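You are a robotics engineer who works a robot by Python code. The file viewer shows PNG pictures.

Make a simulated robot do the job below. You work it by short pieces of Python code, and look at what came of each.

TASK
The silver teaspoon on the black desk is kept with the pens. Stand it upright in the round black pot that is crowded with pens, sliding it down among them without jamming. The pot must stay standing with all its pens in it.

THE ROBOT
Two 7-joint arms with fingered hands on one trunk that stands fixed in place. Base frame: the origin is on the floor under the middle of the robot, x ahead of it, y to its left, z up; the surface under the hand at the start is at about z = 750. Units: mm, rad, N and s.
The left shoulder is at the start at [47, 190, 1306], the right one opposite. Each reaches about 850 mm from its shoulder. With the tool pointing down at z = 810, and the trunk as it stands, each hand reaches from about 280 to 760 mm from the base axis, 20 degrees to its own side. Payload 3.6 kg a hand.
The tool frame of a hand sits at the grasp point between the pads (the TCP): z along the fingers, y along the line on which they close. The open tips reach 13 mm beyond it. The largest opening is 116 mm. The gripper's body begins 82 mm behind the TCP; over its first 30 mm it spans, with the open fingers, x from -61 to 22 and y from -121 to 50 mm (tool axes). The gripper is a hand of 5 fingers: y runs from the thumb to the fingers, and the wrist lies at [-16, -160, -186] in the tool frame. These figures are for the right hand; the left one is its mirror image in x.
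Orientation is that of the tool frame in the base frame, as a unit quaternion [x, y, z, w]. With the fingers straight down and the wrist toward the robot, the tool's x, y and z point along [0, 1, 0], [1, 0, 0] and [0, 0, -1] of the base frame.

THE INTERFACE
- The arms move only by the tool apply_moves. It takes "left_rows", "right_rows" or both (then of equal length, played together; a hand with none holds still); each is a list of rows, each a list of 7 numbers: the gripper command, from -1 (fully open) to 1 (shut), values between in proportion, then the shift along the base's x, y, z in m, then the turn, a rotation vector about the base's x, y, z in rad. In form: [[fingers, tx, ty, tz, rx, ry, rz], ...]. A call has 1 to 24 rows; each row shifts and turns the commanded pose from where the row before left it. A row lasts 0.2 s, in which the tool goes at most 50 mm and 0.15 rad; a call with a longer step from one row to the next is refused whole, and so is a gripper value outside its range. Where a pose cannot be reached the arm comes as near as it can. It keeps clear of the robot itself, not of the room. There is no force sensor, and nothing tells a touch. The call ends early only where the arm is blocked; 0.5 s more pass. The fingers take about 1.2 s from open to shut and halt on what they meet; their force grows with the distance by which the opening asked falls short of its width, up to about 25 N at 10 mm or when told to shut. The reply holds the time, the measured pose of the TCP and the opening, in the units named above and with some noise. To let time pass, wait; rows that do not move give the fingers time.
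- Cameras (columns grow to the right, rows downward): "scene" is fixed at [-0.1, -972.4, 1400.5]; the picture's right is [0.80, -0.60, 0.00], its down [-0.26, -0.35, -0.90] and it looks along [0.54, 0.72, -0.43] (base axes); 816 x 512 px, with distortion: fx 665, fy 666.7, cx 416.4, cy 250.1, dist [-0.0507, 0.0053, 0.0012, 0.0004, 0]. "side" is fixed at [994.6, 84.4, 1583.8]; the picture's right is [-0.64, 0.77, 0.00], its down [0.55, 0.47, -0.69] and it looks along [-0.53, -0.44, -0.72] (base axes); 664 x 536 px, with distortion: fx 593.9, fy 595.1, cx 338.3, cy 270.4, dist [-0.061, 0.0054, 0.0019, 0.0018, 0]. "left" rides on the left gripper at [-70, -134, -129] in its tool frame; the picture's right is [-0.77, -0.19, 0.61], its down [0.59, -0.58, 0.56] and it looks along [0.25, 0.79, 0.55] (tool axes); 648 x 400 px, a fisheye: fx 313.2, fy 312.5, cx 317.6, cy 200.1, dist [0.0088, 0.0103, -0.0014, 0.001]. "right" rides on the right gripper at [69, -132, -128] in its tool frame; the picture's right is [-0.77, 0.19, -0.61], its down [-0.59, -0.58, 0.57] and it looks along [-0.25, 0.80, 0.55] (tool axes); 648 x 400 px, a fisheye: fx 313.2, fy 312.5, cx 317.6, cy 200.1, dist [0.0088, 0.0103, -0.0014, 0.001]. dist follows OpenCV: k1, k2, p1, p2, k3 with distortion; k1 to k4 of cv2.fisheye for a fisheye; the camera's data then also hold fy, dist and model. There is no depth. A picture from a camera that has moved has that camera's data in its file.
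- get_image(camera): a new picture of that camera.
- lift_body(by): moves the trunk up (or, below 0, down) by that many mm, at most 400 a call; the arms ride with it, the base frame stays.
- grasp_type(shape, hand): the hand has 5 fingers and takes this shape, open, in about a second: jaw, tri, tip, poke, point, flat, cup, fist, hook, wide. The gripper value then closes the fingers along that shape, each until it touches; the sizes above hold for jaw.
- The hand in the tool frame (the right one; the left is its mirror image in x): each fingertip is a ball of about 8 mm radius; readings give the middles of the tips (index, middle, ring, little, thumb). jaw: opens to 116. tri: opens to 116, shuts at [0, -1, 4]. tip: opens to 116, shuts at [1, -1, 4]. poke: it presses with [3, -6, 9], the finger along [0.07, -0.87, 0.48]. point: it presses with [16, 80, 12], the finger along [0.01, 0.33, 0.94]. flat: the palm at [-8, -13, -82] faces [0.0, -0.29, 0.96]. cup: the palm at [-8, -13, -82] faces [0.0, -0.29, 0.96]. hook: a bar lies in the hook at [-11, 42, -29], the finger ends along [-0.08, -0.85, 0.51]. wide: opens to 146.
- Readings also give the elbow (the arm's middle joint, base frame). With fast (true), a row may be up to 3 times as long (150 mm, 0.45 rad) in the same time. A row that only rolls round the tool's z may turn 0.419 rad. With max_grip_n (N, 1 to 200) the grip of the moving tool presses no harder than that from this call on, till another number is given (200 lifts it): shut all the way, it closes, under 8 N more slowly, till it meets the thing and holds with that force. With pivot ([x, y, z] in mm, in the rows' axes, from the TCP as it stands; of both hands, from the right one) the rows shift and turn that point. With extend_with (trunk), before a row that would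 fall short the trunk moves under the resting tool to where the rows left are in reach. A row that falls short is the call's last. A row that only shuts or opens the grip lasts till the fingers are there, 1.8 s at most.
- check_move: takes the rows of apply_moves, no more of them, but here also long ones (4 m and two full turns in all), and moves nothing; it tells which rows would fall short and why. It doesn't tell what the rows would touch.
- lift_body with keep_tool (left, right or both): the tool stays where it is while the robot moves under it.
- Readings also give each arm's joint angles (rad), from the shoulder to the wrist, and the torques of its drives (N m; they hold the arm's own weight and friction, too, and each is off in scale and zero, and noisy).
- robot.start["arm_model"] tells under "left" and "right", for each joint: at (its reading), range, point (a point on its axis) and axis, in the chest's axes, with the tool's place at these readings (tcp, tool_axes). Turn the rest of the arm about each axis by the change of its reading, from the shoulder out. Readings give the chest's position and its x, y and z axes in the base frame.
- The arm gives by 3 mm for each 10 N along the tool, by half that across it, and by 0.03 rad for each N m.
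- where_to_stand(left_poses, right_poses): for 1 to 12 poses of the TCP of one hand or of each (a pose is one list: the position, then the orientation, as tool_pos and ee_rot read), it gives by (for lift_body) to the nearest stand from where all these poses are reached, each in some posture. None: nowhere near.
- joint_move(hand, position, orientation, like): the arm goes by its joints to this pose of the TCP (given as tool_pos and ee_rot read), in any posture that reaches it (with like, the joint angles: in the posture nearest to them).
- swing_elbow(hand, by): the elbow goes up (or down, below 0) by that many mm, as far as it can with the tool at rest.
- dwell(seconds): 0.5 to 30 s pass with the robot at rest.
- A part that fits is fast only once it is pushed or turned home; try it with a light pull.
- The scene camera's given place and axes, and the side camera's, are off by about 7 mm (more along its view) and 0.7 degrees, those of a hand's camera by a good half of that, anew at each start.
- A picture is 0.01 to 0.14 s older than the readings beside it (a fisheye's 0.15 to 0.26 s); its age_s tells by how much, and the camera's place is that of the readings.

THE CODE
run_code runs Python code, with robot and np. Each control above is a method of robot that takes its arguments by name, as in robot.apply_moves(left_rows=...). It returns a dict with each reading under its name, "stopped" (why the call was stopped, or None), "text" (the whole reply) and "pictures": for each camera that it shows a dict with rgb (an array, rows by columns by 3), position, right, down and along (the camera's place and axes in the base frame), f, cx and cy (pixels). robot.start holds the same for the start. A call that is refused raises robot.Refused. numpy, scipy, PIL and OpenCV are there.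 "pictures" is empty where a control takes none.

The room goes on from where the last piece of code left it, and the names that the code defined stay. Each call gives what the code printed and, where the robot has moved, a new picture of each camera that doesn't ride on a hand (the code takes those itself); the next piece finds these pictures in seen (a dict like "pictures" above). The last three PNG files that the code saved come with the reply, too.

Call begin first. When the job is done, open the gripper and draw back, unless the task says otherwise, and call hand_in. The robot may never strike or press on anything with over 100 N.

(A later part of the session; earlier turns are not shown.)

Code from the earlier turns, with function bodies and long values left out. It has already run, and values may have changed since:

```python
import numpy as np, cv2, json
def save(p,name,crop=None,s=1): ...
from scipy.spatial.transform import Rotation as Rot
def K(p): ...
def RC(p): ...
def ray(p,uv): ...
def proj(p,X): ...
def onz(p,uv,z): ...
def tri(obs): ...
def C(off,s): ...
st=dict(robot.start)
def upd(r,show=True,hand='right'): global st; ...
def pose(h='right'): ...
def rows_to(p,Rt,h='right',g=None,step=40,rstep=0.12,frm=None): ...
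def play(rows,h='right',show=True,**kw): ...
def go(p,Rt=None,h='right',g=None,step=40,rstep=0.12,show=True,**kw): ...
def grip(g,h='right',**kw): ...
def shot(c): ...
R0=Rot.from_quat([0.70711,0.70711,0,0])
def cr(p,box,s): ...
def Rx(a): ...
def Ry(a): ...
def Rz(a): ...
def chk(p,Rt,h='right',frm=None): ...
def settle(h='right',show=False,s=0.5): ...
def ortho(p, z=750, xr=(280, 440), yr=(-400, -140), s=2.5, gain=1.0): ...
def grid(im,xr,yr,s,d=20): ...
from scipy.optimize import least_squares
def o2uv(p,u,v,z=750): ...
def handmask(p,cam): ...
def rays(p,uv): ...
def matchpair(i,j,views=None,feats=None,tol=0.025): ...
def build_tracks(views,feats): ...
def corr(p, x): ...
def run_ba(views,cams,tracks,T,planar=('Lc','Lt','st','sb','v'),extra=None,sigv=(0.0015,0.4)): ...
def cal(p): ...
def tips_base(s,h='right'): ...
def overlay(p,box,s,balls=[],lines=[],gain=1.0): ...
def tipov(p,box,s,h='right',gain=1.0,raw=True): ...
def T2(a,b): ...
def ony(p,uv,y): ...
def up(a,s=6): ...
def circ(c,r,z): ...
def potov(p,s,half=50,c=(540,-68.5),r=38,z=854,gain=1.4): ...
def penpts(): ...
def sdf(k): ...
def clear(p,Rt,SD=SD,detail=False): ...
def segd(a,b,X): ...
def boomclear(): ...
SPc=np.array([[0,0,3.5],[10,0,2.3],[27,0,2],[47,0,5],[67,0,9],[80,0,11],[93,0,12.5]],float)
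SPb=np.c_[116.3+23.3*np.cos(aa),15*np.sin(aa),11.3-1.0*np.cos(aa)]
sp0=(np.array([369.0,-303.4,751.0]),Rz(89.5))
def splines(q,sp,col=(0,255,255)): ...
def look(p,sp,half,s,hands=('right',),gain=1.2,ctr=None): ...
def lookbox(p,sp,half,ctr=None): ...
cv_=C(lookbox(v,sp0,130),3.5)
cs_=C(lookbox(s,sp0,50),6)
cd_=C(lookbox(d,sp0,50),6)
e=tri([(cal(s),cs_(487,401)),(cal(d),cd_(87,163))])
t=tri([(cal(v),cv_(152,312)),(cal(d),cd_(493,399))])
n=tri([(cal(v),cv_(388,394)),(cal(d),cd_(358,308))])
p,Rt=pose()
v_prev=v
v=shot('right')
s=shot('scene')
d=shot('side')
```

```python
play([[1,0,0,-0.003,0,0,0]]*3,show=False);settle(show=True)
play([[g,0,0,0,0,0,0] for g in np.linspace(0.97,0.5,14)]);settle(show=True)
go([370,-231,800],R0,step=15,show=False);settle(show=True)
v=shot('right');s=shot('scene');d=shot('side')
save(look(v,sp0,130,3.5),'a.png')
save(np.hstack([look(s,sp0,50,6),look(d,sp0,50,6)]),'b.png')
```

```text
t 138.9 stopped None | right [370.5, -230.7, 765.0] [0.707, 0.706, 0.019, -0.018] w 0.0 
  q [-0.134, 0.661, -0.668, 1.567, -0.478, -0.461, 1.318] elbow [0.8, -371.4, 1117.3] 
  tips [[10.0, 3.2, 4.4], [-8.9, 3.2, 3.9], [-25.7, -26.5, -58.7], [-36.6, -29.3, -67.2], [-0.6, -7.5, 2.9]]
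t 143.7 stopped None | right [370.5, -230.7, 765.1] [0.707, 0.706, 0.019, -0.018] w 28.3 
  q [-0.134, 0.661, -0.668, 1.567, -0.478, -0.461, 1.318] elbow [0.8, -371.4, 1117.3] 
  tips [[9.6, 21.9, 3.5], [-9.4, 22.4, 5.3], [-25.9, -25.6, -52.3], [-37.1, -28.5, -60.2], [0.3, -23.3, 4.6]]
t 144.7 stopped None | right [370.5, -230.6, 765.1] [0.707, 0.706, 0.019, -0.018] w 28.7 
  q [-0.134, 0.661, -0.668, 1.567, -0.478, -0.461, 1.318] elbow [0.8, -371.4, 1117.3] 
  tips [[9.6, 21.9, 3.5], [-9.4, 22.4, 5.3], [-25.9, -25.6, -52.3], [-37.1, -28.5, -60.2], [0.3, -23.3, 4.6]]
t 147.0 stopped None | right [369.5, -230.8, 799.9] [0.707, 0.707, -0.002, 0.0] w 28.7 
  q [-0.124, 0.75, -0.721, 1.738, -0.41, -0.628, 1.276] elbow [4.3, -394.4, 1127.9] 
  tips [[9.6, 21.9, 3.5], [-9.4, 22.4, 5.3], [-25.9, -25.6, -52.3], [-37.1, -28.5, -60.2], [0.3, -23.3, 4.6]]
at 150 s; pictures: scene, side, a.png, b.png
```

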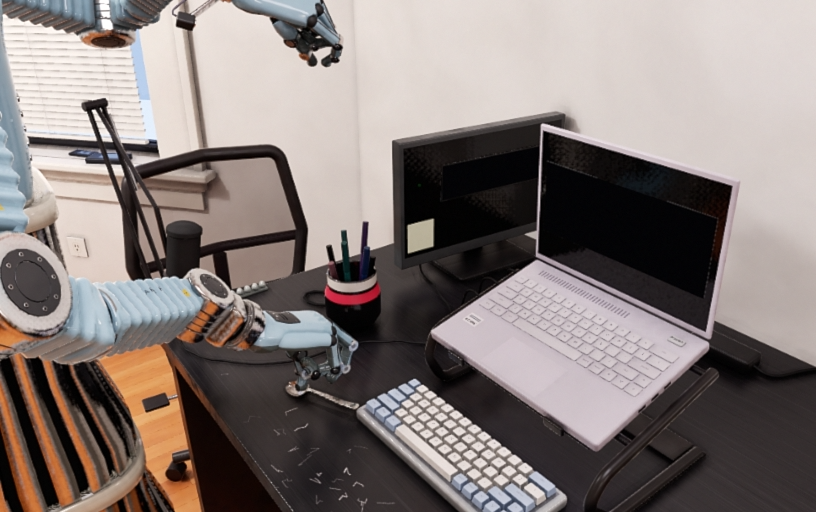

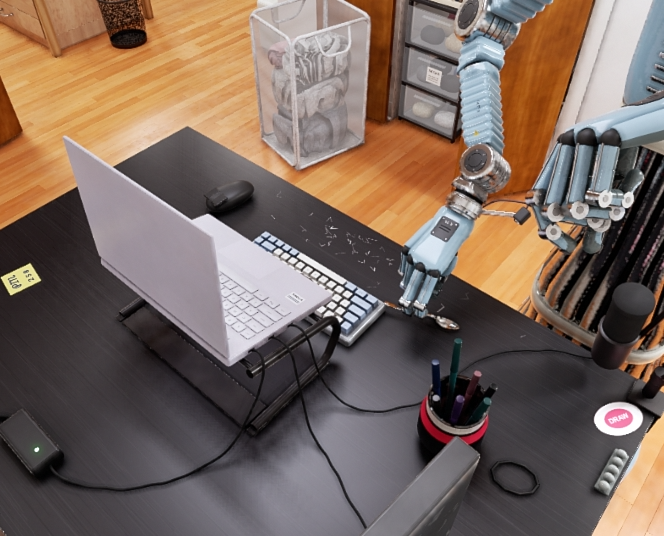

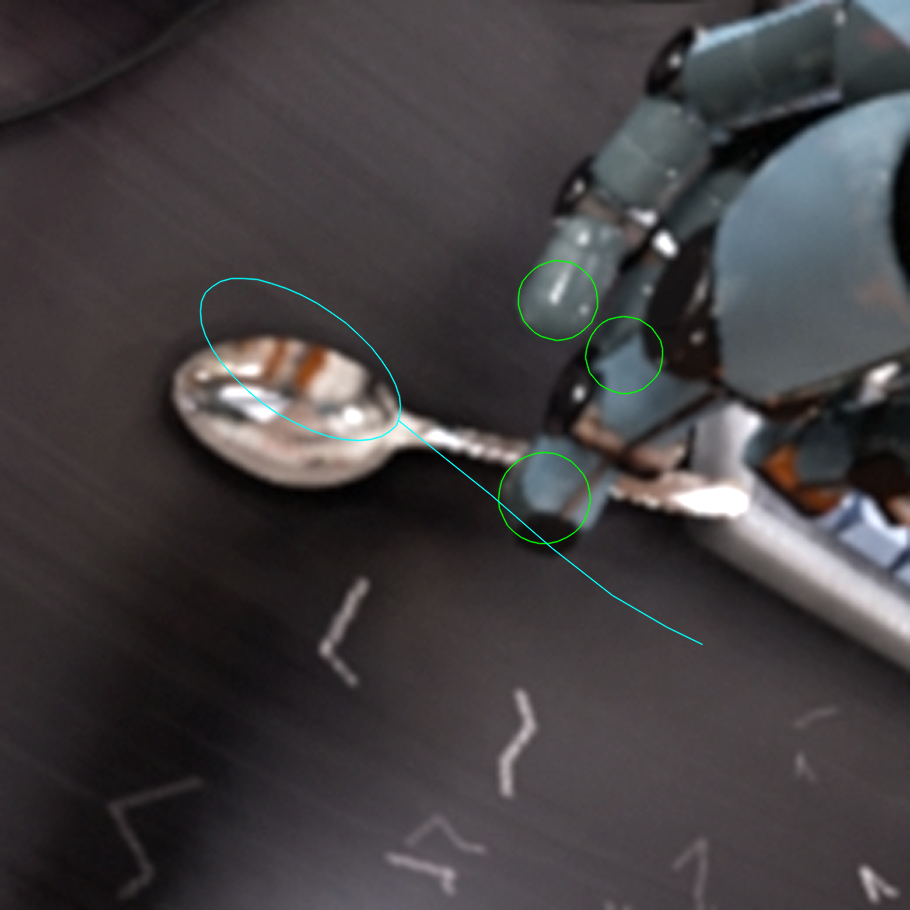

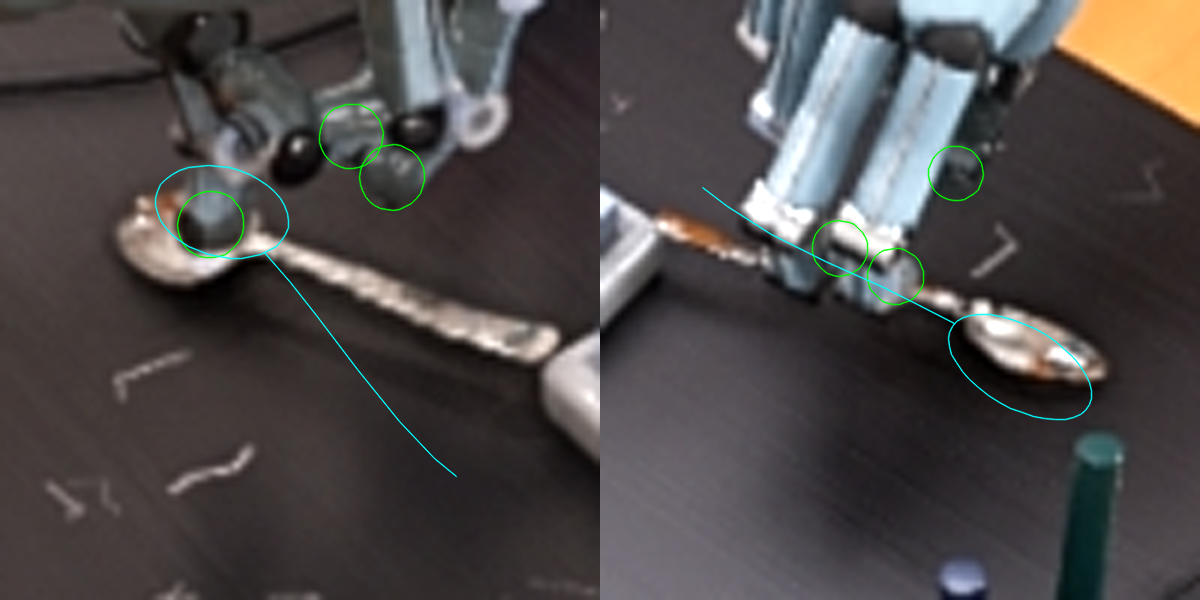

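```python
W=[]
go([390,-250,850],Rz(20)*R0,show=False);settle();W.append(shot('right'))
go([370,-300,850],Rz(50)*R0,show=False);settle();W.append(shot('right'))
go([400,-230,900],Rz(25)*Ry(25)*R0,show=False);settle();W.append(shot('right'))
go([400,-330,960],Rz(25)*Ry(15)*R0,show=False);settle();W.append(shot('right'))
s=shot('scene');d=shot('side');W+= [s,d]
ctr=np.array([375,-232,762.])
def crop_at(p,X,half,sc_):
    q=cal(p);u=proj(q,X)[0].round().astype(int)
    x0=int(np.clip(u[0]-half,0,p['rgb'].shape[1]-2*half));y0=int(np.clip(u[1]-half,0,p['rgb'].shape[0]-2*half))
    return cr(p,(x0,y0,x0+2*half,y0+2*half),sc_),C((x0,y0),sc_)
cs=[crop_at(p,ctr,h,k) for p,h,k in zip(W,(100,100,75,60,50,50),(3,3,4,5,6,6))]
for i in range(3): save(np.hstack([cs[2*i][0],cs[2*i+1][0]]),'abc'[i]+'.png')
```

```text
at 166 s; pictures: scene, side, a.png, b.png, c.png
```

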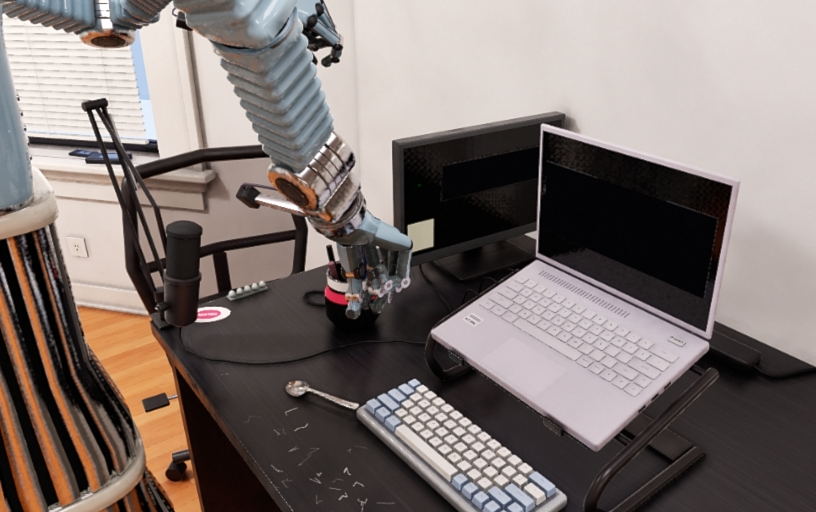

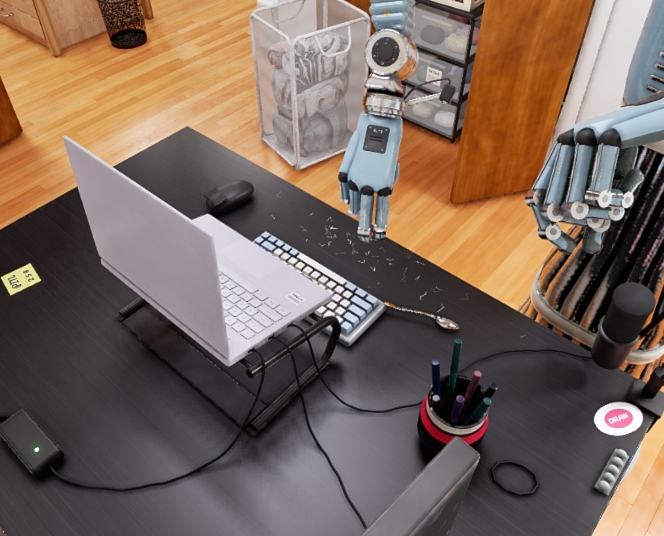

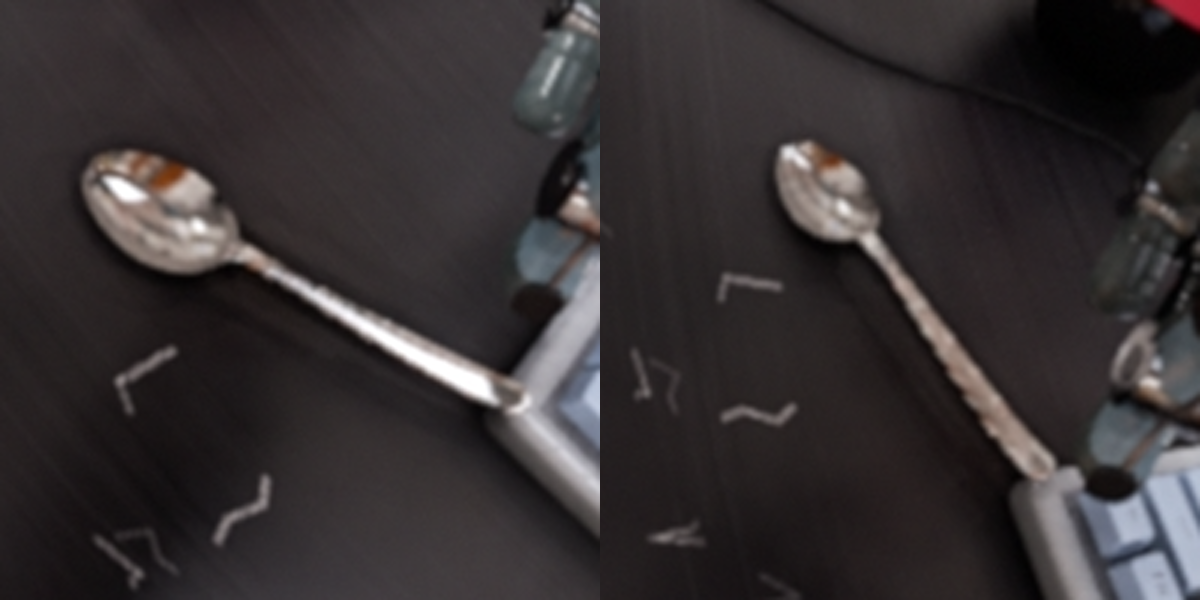

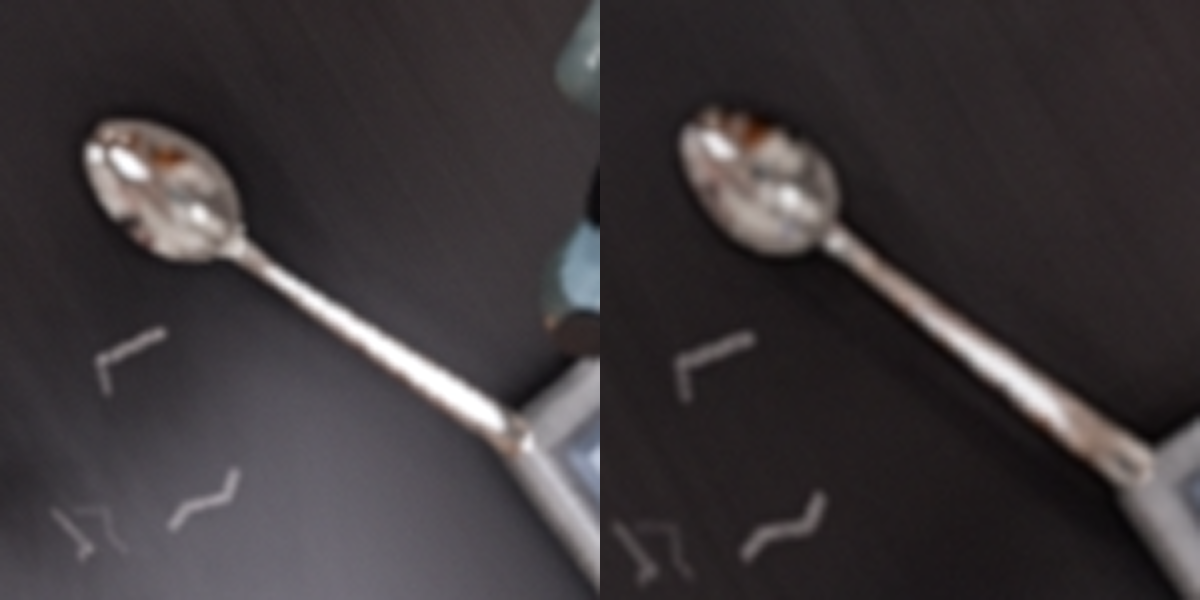

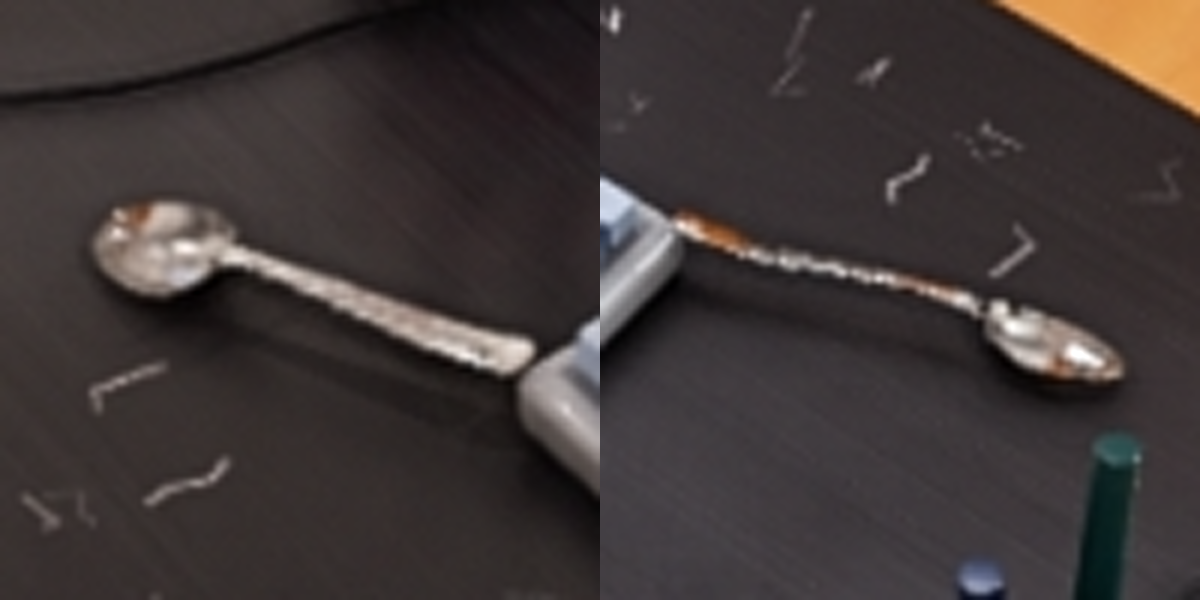

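```python
obsS=[
dict(tip=(88,163),neck=(243,253),end=(529,402),out=[(120,149),(165,157),(205,176),(232,208),(100,222),(140,259),(185,274),(215,268)],cl=[(300,287),(380,330),(460,372)]),
dict(tip=(187,145),neck=(270,238),end=(449,474),out=[(212,141),(245,157),(270,190),(279,215),(177,180),(192,215),(220,238),(245,241)],cl=[(305,290),(350,355),(400,420)]),
dict(tip=(92,130),neck=(241,248),end=(528,445),out=[(125,118),(175,134),(220,170),(240,210),(86,165),(105,210),(140,247),(190,262)],cl=[(300,290),(380,345),(460,403)]),
dict(tip=(88,120),neck=(234,238),end=(549,475),out=[(120,105),(170,117),(220,152),(241,198),(83,165),(105,212),(140,245),(185,256)],cl=[]),
dict(neck=(235,255),end=(531,357),out=[(160,198),(205,205),(230,225),(96,240),(105,272),(145,298),(190,290)],cl=[(300,278),(380,310),(460,343)]),
dict(tip=(524,372),neck=(385,308),end=(78,220),out=[(420,304),(465,316),(505,345),(388,335),(420,367),(470,380)],cl=[(330,288),(250,272),(170,255)])]
def pld(u,Pl):
    a,b=Pl[:-1],Pl[1:];dd=b-a;t=np.clip(((u-a)*dd).sum(1)/((dd*dd).sum(1)+1e-12),0,1);e=u-a-t[:,None]*dd;i=np.argmin((e*e).sum(1))
    return np.linalg.norm(e[i])*np.sign(dd[i,0]*e[i,1]-dd[i,1]*e[i,0])
def fitspoon(ps,maps,obs,sp,shift=1.0,prior=(0.5,30)):
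    qs=[cal(p) for p in ps];c0=np.array([75,0,8.])
    def mk(x):
        Rn=Rot.from_rotvec(x[3:6])*sp[1];return sp[0]+sp[1].apply(c0)+x[:3]-Rn.apply(c0),Rn
    def f(x):
        o,Rn=mk(x);out=[]
        for i,(q,m,ob) in enumerate(zip(qs,maps,obs)):
            sh=x[6+2*i:8+2*i];mm=np.linalg.norm(q['position']-o-Rn.apply(c0))/q['f']
            cl=proj(q,o+Rn.apply(SPc))+sh/mm;bo=proj(q,o+Rn.apply(SPb))+sh/mm
            for k,u in (('tip',bo[0]),('neck',cl[-1]),('end',cl[0])):
                if k in ob: out+=list((u-np.array(m(*ob[k])))*mm/0.8)
            out+=[pld(np.array(m(*u)),bo)*mm/0.8 for u in ob.get('out',[])]+[pld(np.array(m(*u)),cl)*mm/0.8 for u in ob.get('cl',[])]
            out+=list(sh/shift)
        return np.r_[out,x[:3]/prior[1],x[3:6]/prior[0]]
    r=least_squares(f,np.zeros(6+2*len(ps)),loss='soft_l1',x_scale=np.r_[1,1,1,.02,.02,.02,np.ones(2*len(ps))])
    o,Rn=mk(r.x);sdv=np.sqrt(np.diag(np.linalg.inv(r.jac.T@r.jac)))
    print('rms',np.sqrt(np.mean(r.fun**2)).round(2),'shifts',r.x[6:].round(1),'sd',sdv[:3].round(1),np.degrees(sdv[3:6]).round(1))
    print('end',o+Rn.apply(SPc[0]),'neck',o+Rn.apply(SPc[-1]),'tip',o+Rn.apply(SPb[0]),'\n axes',Rn.as_matrix().T.round(2).tolist(),'zyx',Rn.as_euler('ZYX',degrees=True))
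    return o,Rn
sp1=fitspoon(W,[c[1] for c in cs],obsS,(np.array([400,-295,765.]),Rz(108)*Ry(8)))
for u in (30,40,50,60,70,80): print(u,sp1[0]+sp1[1].apply([u,0,np.interp(u,SPc[:,0],SPc[:,2])]))
ims=[look(p,sp1,h,k,hands=()) for p,h,k in zip(W,(100,100,75,60,50,50),(2,2,400/150,400/120,4,4))]
save(np.vstack([np.hstack(ims[:3]),np.hstack(ims[3:])]),'a.png')
```

```text
rms 0.94 shifts [ 0.2  0.  -0.9  0.   0.4 -0.1 -0.1  0.   0.2 -0.9  0.6 -1. ] sd [0.6 0.5 0.9] [0.6 1.6 0.3]
end [ 402.016 -297.239  772.449] neck [ 367.17  -210.824  765.499] tip [ 351.886 -167.855  755.678] 
 axes [[-0.34, 0.92, -0.17], [-0.88, -0.38, -0.28], [-0.32, 0.05, 0.94]] zyx [110.373   9.564 -16.673]
30 [ 392.058 -269.558  766.473]
40 [ 388.139 -260.24   766.228]
50 [ 384.17  -250.915  766.125]
60 [ 380.089 -241.572  766.353]
70 [ 376.052 -232.236  766.45 ]
80 [ 372.12  -222.916  766.242]
at 166 s; pictures: a.png
```

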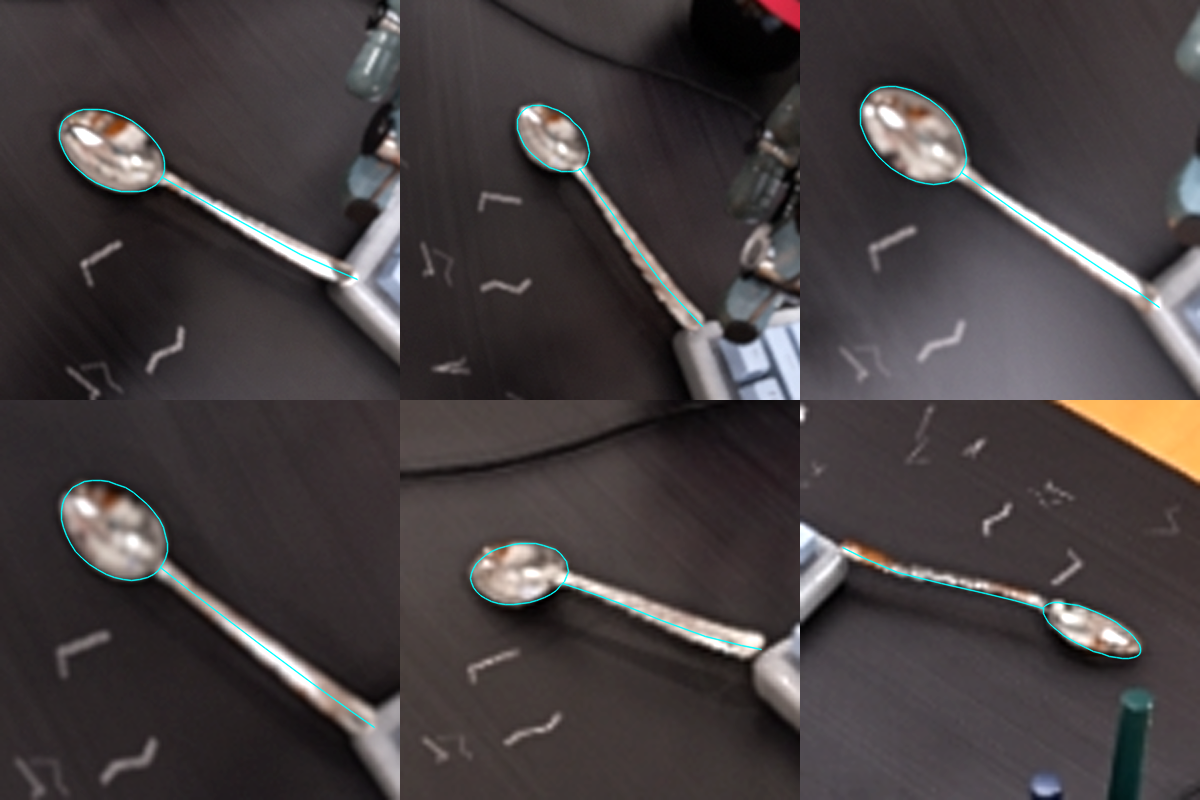

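```python
Rg=Rz(22.7)*Ry(28)*R0;zt=Rg.apply([0,0,1]);hc=np.array([381.2,-246.6,765.6]);pg=hc-5.8*zt
print(pg,chk(pg,Rg)['text'][:200])
go(pg-70*zt,Rg,show=False)
grip(0.66,show=False)
go(pg-20*zt,Rg,step=15,show=False);settle()
go(pg-20*zt,Rg,show=False);settle(show=True);print(st['right_joint torques'])
v=shot('right');s=shot('scene');d=shot('side')
save(look(v,sp1,130,3.5),'a.png')
save(np.hstack([look(s,sp1,50,6),look(d,sp1,50,6)]),'b.png')
```

```text
[ 383.712 -245.549  770.721] every row is in reach
right fingertips at the last pose, as now bent (base frame): [[397.0, -232.0, 759.0], [404.0, -249.0, 758.0], [396.0, -271.0, 831.0], [401.0, -281.0, 839.0], [364.0, -256.0, 780.
t 176.1 stopped None | right [392.6, -242.9, 789.0] [0.537, 0.808, -0.202, -0.131] w 16.1 
  q [1.094, 0.908, -2.149, 1.539, 0.361, -0.333, 1.531] elbow [272.5, -382.4, 1285.0] 
  tips [[10.2, 18.2, 5.8], [-9.4, 16.2, 5.5], [-25.1, -25.6, -50.3], [-37.1, -28.5, -60.2], [0.5, -19.4, 3.7]]
[12.63, 5.74, 4.48, 0.91, -0.12, -0.13, 0.03]
at 178 s; pictures: scene, side, a.png, b.png
```

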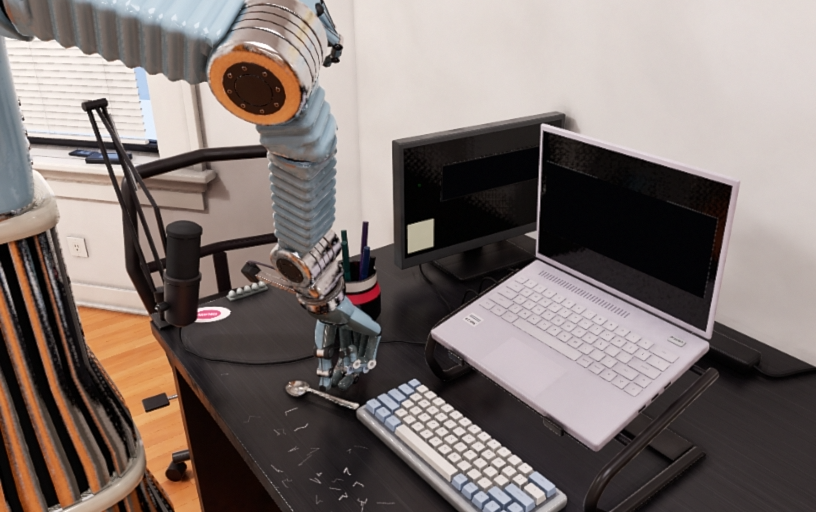

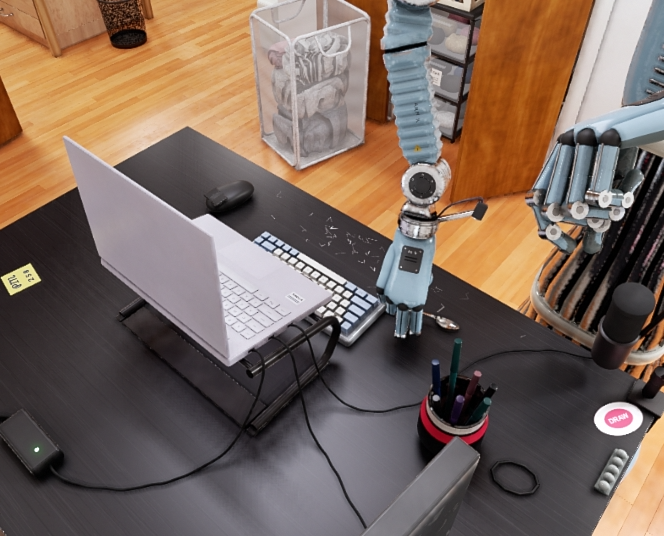

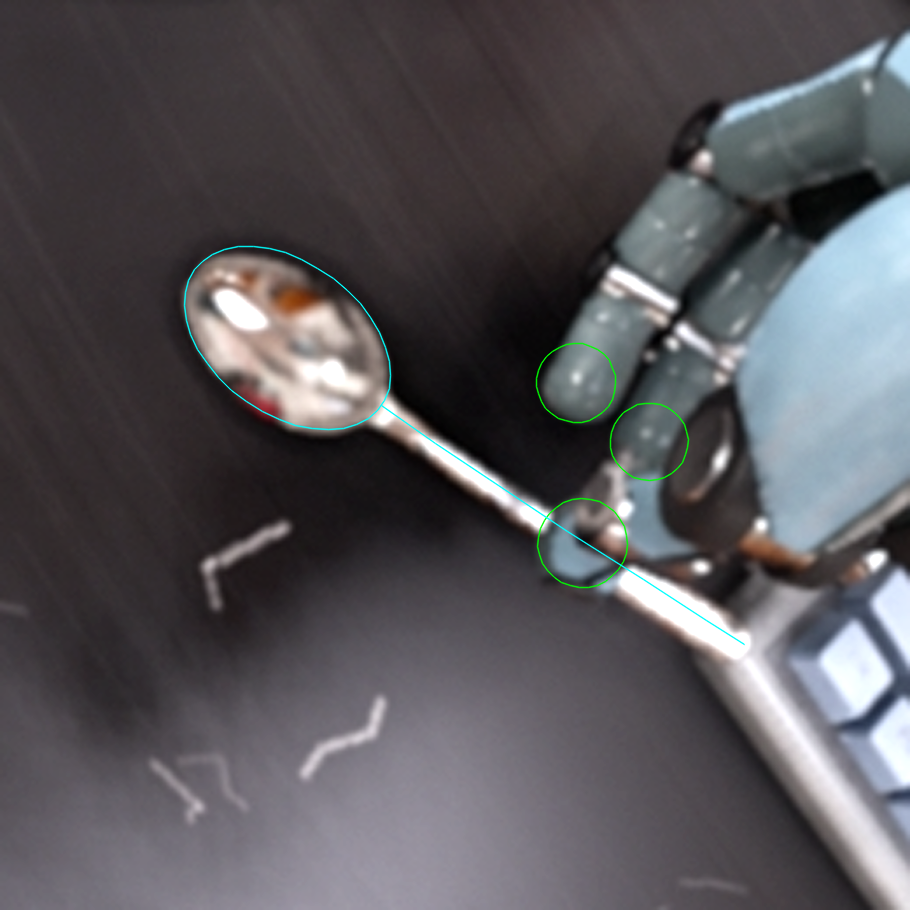

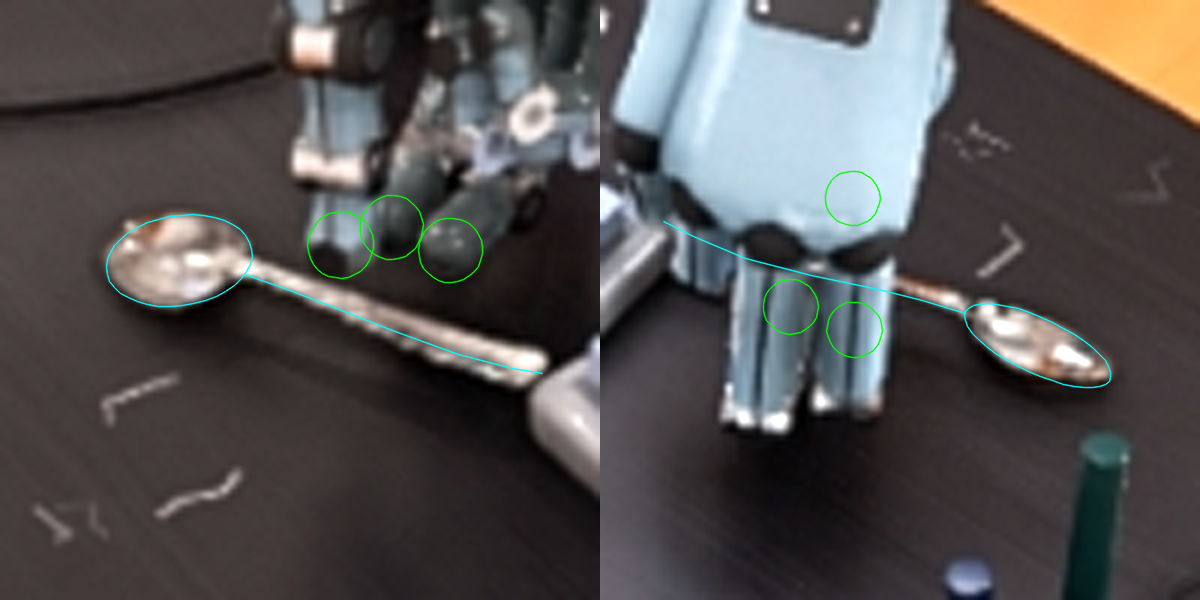

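```python
go(pg-6*zt,Rg,step=5,show=False);settle(show=True);print(st['right_joint torques'])
go(pg,Rg,step=2,show=False);settle(show=True);print(st['right_joint torques'])
va=shot('right');sa=shot('scene')
play([[g,0,0,0,0,0,0] for g in np.linspace(0.7,0.86,8)],max_grip_n=8,show=False);settle(show=True)
vb_=shot('right');sb=shot('scene')
save(np.hstack([look(va,sp1,100,3),look(vb_,sp1,100,3)]),'a.png')
save(np.hstack([look(sa,sp1,43,7),look(sb,sp1,43,7)]),'b.png')
```

```text
t 182.4 stopped None | right [388.0, -245.6, 777.2] [0.538, 0.807, -0.202, -0.135] w 16.1 
  q [1.054, 0.894, -2.131, 1.501, 0.349, -0.319, 1.531] elbow [271.1, -379.4, 1280.5] 
  tips [[10.2, 18.2, 5.8], [-9.4, 16.2, 5.5], [-25.1, -25.6, -50.3], [-37.1, -28.5, -60.2], [0.5, -19.4, 3.7]]
[12.62, 6.17, 4.19, 0.78, -0.13, -0.06, 0.08]
t 184.8 stopped None | right [384.0, -243.2, 772.7] [0.538, 0.808, -0.2, -0.133] w 16.4 
  q [1.025, 0.899, -2.101, 1.501, 0.319, -0.33, 1.532] elbow [265.2, -382.6, 1272.7] 
  tips [[10.2, 18.2, 5.8], [-9.9, 17.4, 4.3], [-25.1, -25.6, -50.3], [-37.1, -28.5, -60.2], [0.5, -19.4, 3.7]]
[9.68, 5.41, 2.94, 0.67, 0.01, -0.08, 0.09]
t 189.6 stopped None | right [384.3, -243.0, 772.2] [0.537, 0.808, -0.201, -0.133] w 8.8 
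  q [1.026, 0.895, -2.107, 1.497, 0.325, -0.328, 1.532] elbow [267.0, -380.3, 1272.5] 
  tips [[8.9, 12.4, 4.5], [-9.0, 10.8, 5.2], [-26.5, -25.5, -51.0], [-37.3, -28.8, -59.8], [-0.5, -12.9, 3.3]]
at 191 s; pictures: scene, side, a.png, b.png
```

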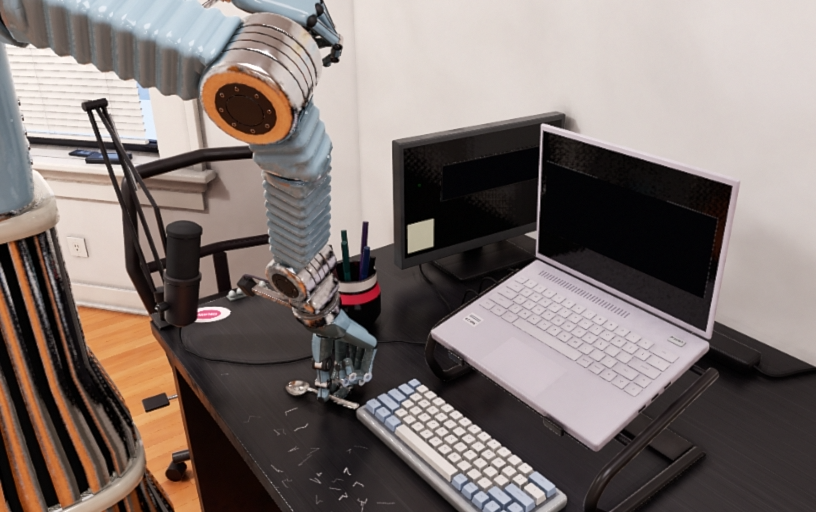

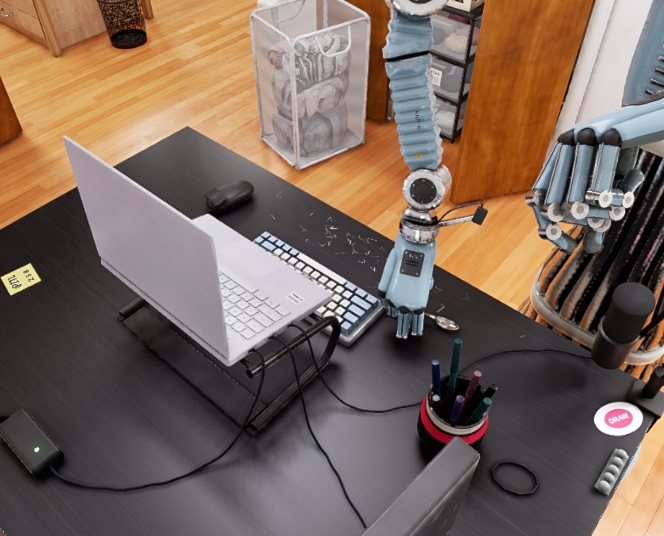

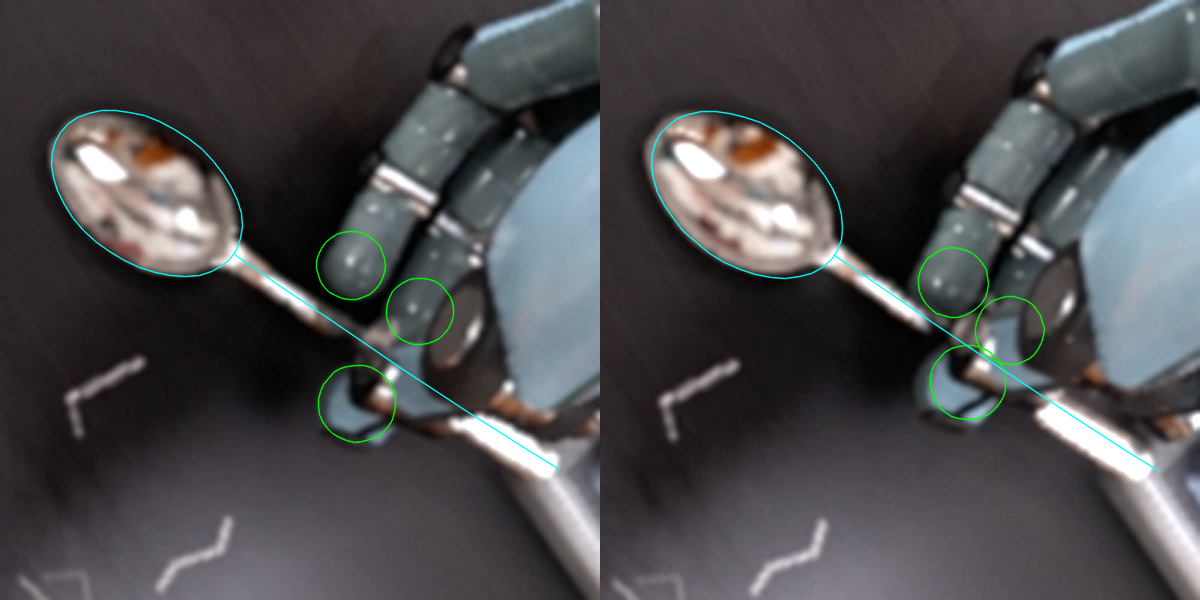

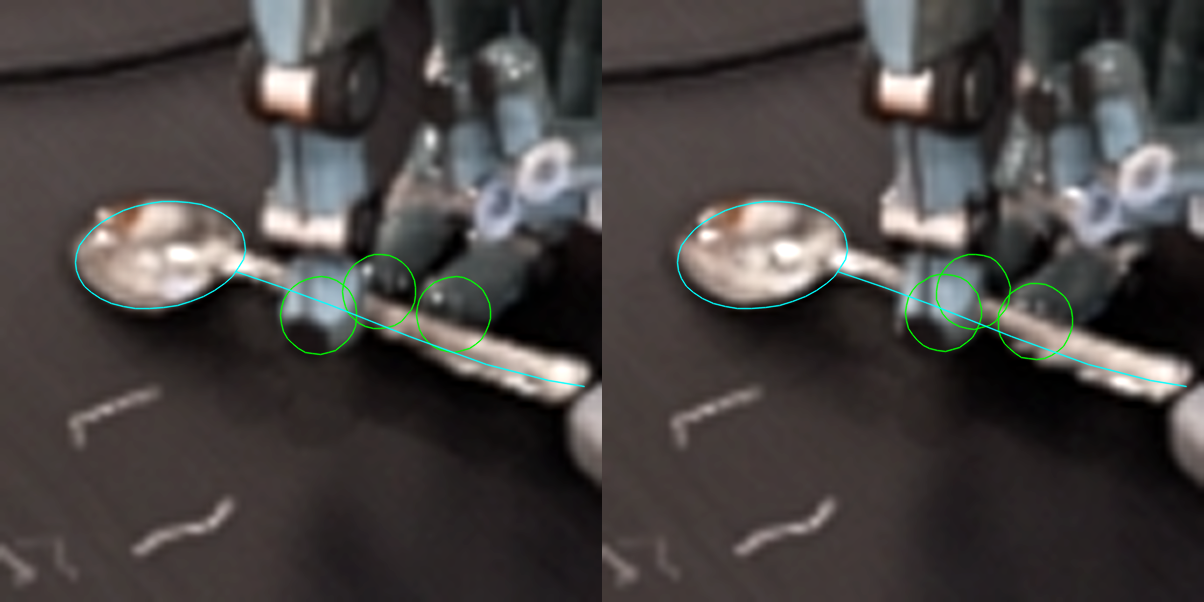

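```python
play([[0.86,*(zt*0.001),0,0,0]],show=False);settle(show=True)
play([[g,0,0,0,0,0,0] for g in np.linspace(0.87,1.0,12)],max_grip_n=8);settle(show=True,s=1.0)
v=shot('right');s=shot('scene');d=shot('side')
save(look(v,sp1,130,3.5),'a.png')
save(np.hstack([look(s,sp1,50,6),look(d,sp1,50,6)]),'b.png')
```

```text
t 194.8 stopped None | right [384.1, -243.5, 771.9] [0.537, 0.809, -0.198, -0.133] w 9.2 
  q [1.018, 0.901, -2.096, 1.497, 0.311, -0.328, 1.532] elbow [264.8, -383.4, 1271.9] 
  tips [[8.9, 12.4, 4.5], [-8.6, 12.1, 5.2], [-26.5, -25.5, -51.0], [-37.3, -28.8, -59.8], [-0.5, -12.9, 3.3]]
t 197.8 stopped None | right [384.6, -244.0, 770.2] [0.538, 0.808, -0.199, -0.133] w 12.4 
  q [1.018, 0.897, -2.1, 1.492, 0.316, -0.326, 1.532] elbow [265.3, -381.9, 1269.0] 
  tips [[9.1, 7.6, 4.4], [-9.1, 8.2, 3.5], [-25.9, -24.8, -65.0], [-37.0, -26.5, -72.7], [-0.3, -8.9, 2.9]]
t 199.3 stopped None | right [384.6, -244.0, 770.2] [0.538, 0.808, -0.199, -0.133] w 12.4 
  q [1.018, 0.897, -2.1, 1.492, 0.316, -0.326, 1.532] elbow [265.3, -381.9, 1269.0] 
  tips [[9.1, 7.6, 4.4], [-9.1, 8.2, 3.5], [-25.9, -24.8, -65.0], [-37.0, -26.5, -72.7], [-0.3, -8.9, 2.9]]
at 202 s; pictures: scene, side, a.png, b.png
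```

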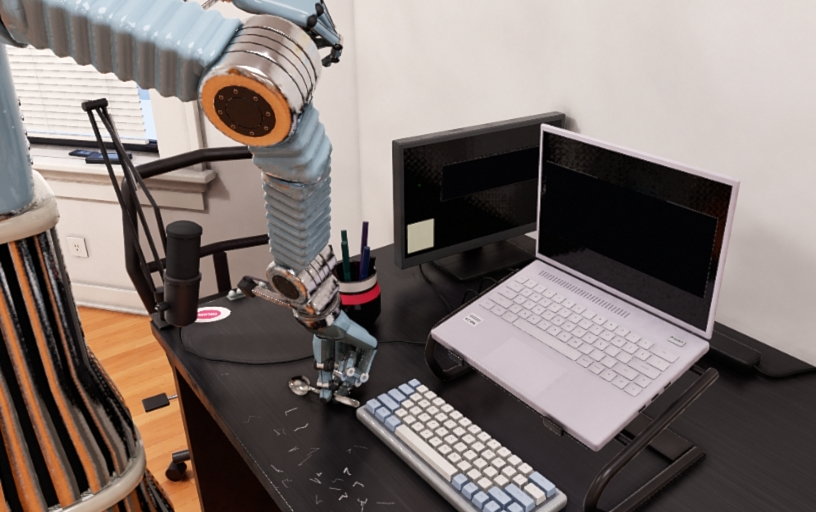

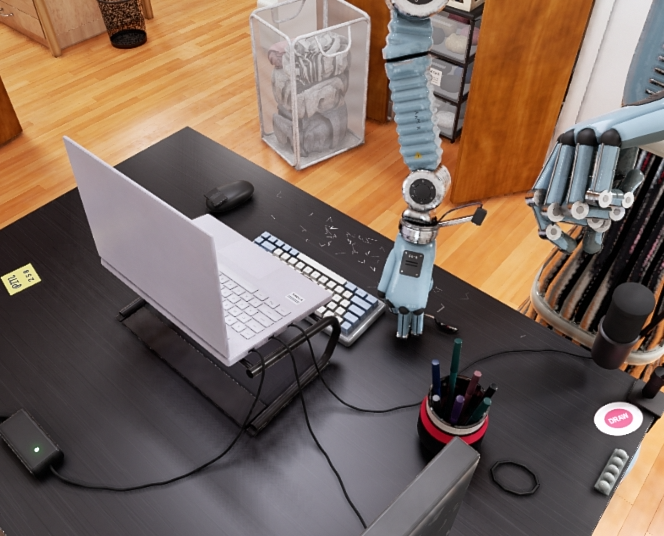

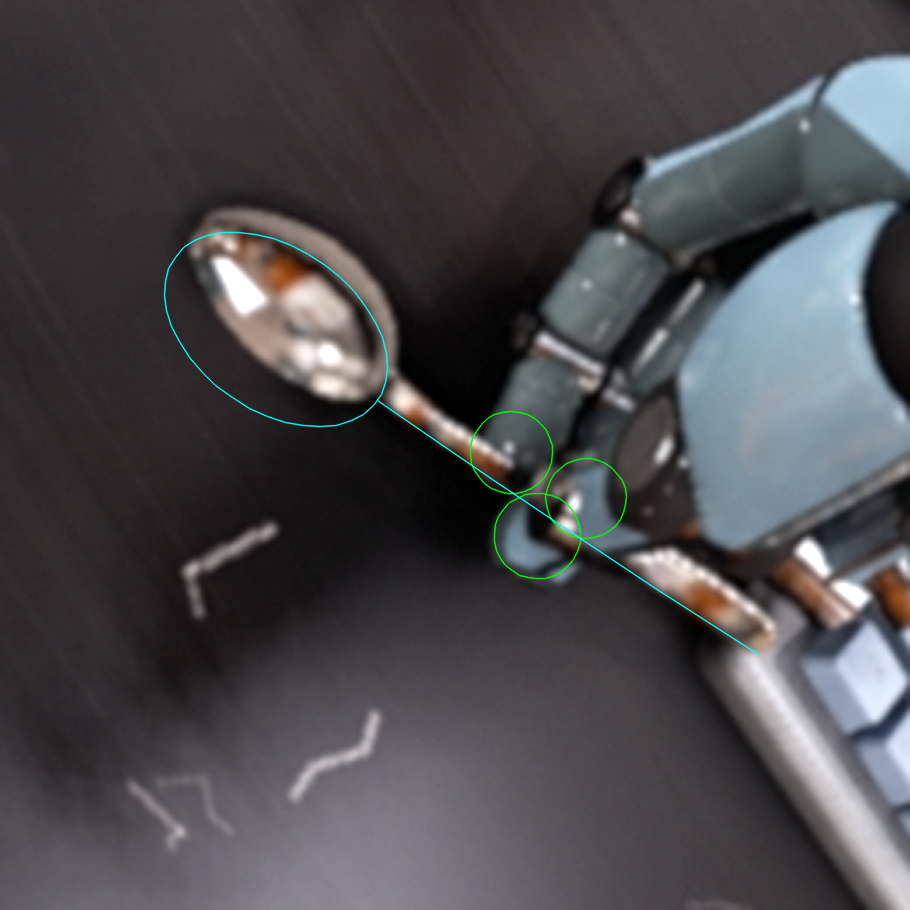

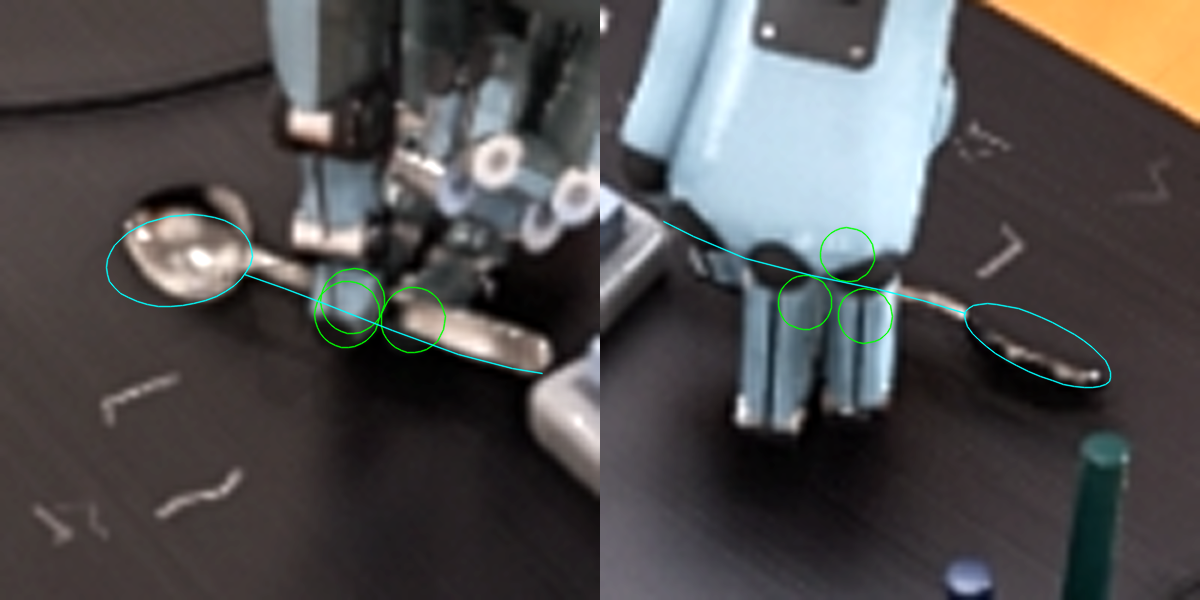

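```python
v_prev=v
play([[1,0,0,0.003,0,0,0]]*5,show=False);settle(show=True,s=2.0)
v=shot('right');s=shot('scene');d=shot('side')
save(np.hstack([cr(v_prev,(220,170,440,370),3),cr(v,(220,170,440,370),3)]),'a.png')
save(np.hstack([cr(s,(280,360,370,420),7),cr(d,(380,280,470,340),7)]),'b.png')
```

```text
t 207.6 stopped None | right [382.3, -245.2, 783.9] [0.538, 0.807, -0.201, -0.135] w 12.4 
  q [1.052, 0.927, -2.114, 1.552, 0.335, -0.344, 1.522] elbow [264.9, -388.3, 1282.8] 
  tips [[9.1, 7.6, 4.4], [-9.1, 8.2, 3.5], [-25.9, -24.8, -65.0], [-37.0, -26.5, -72.7], [-0.3, -8.9, 2.9]]
at 210 s; pictures: scene, side, a.png, b.png
```

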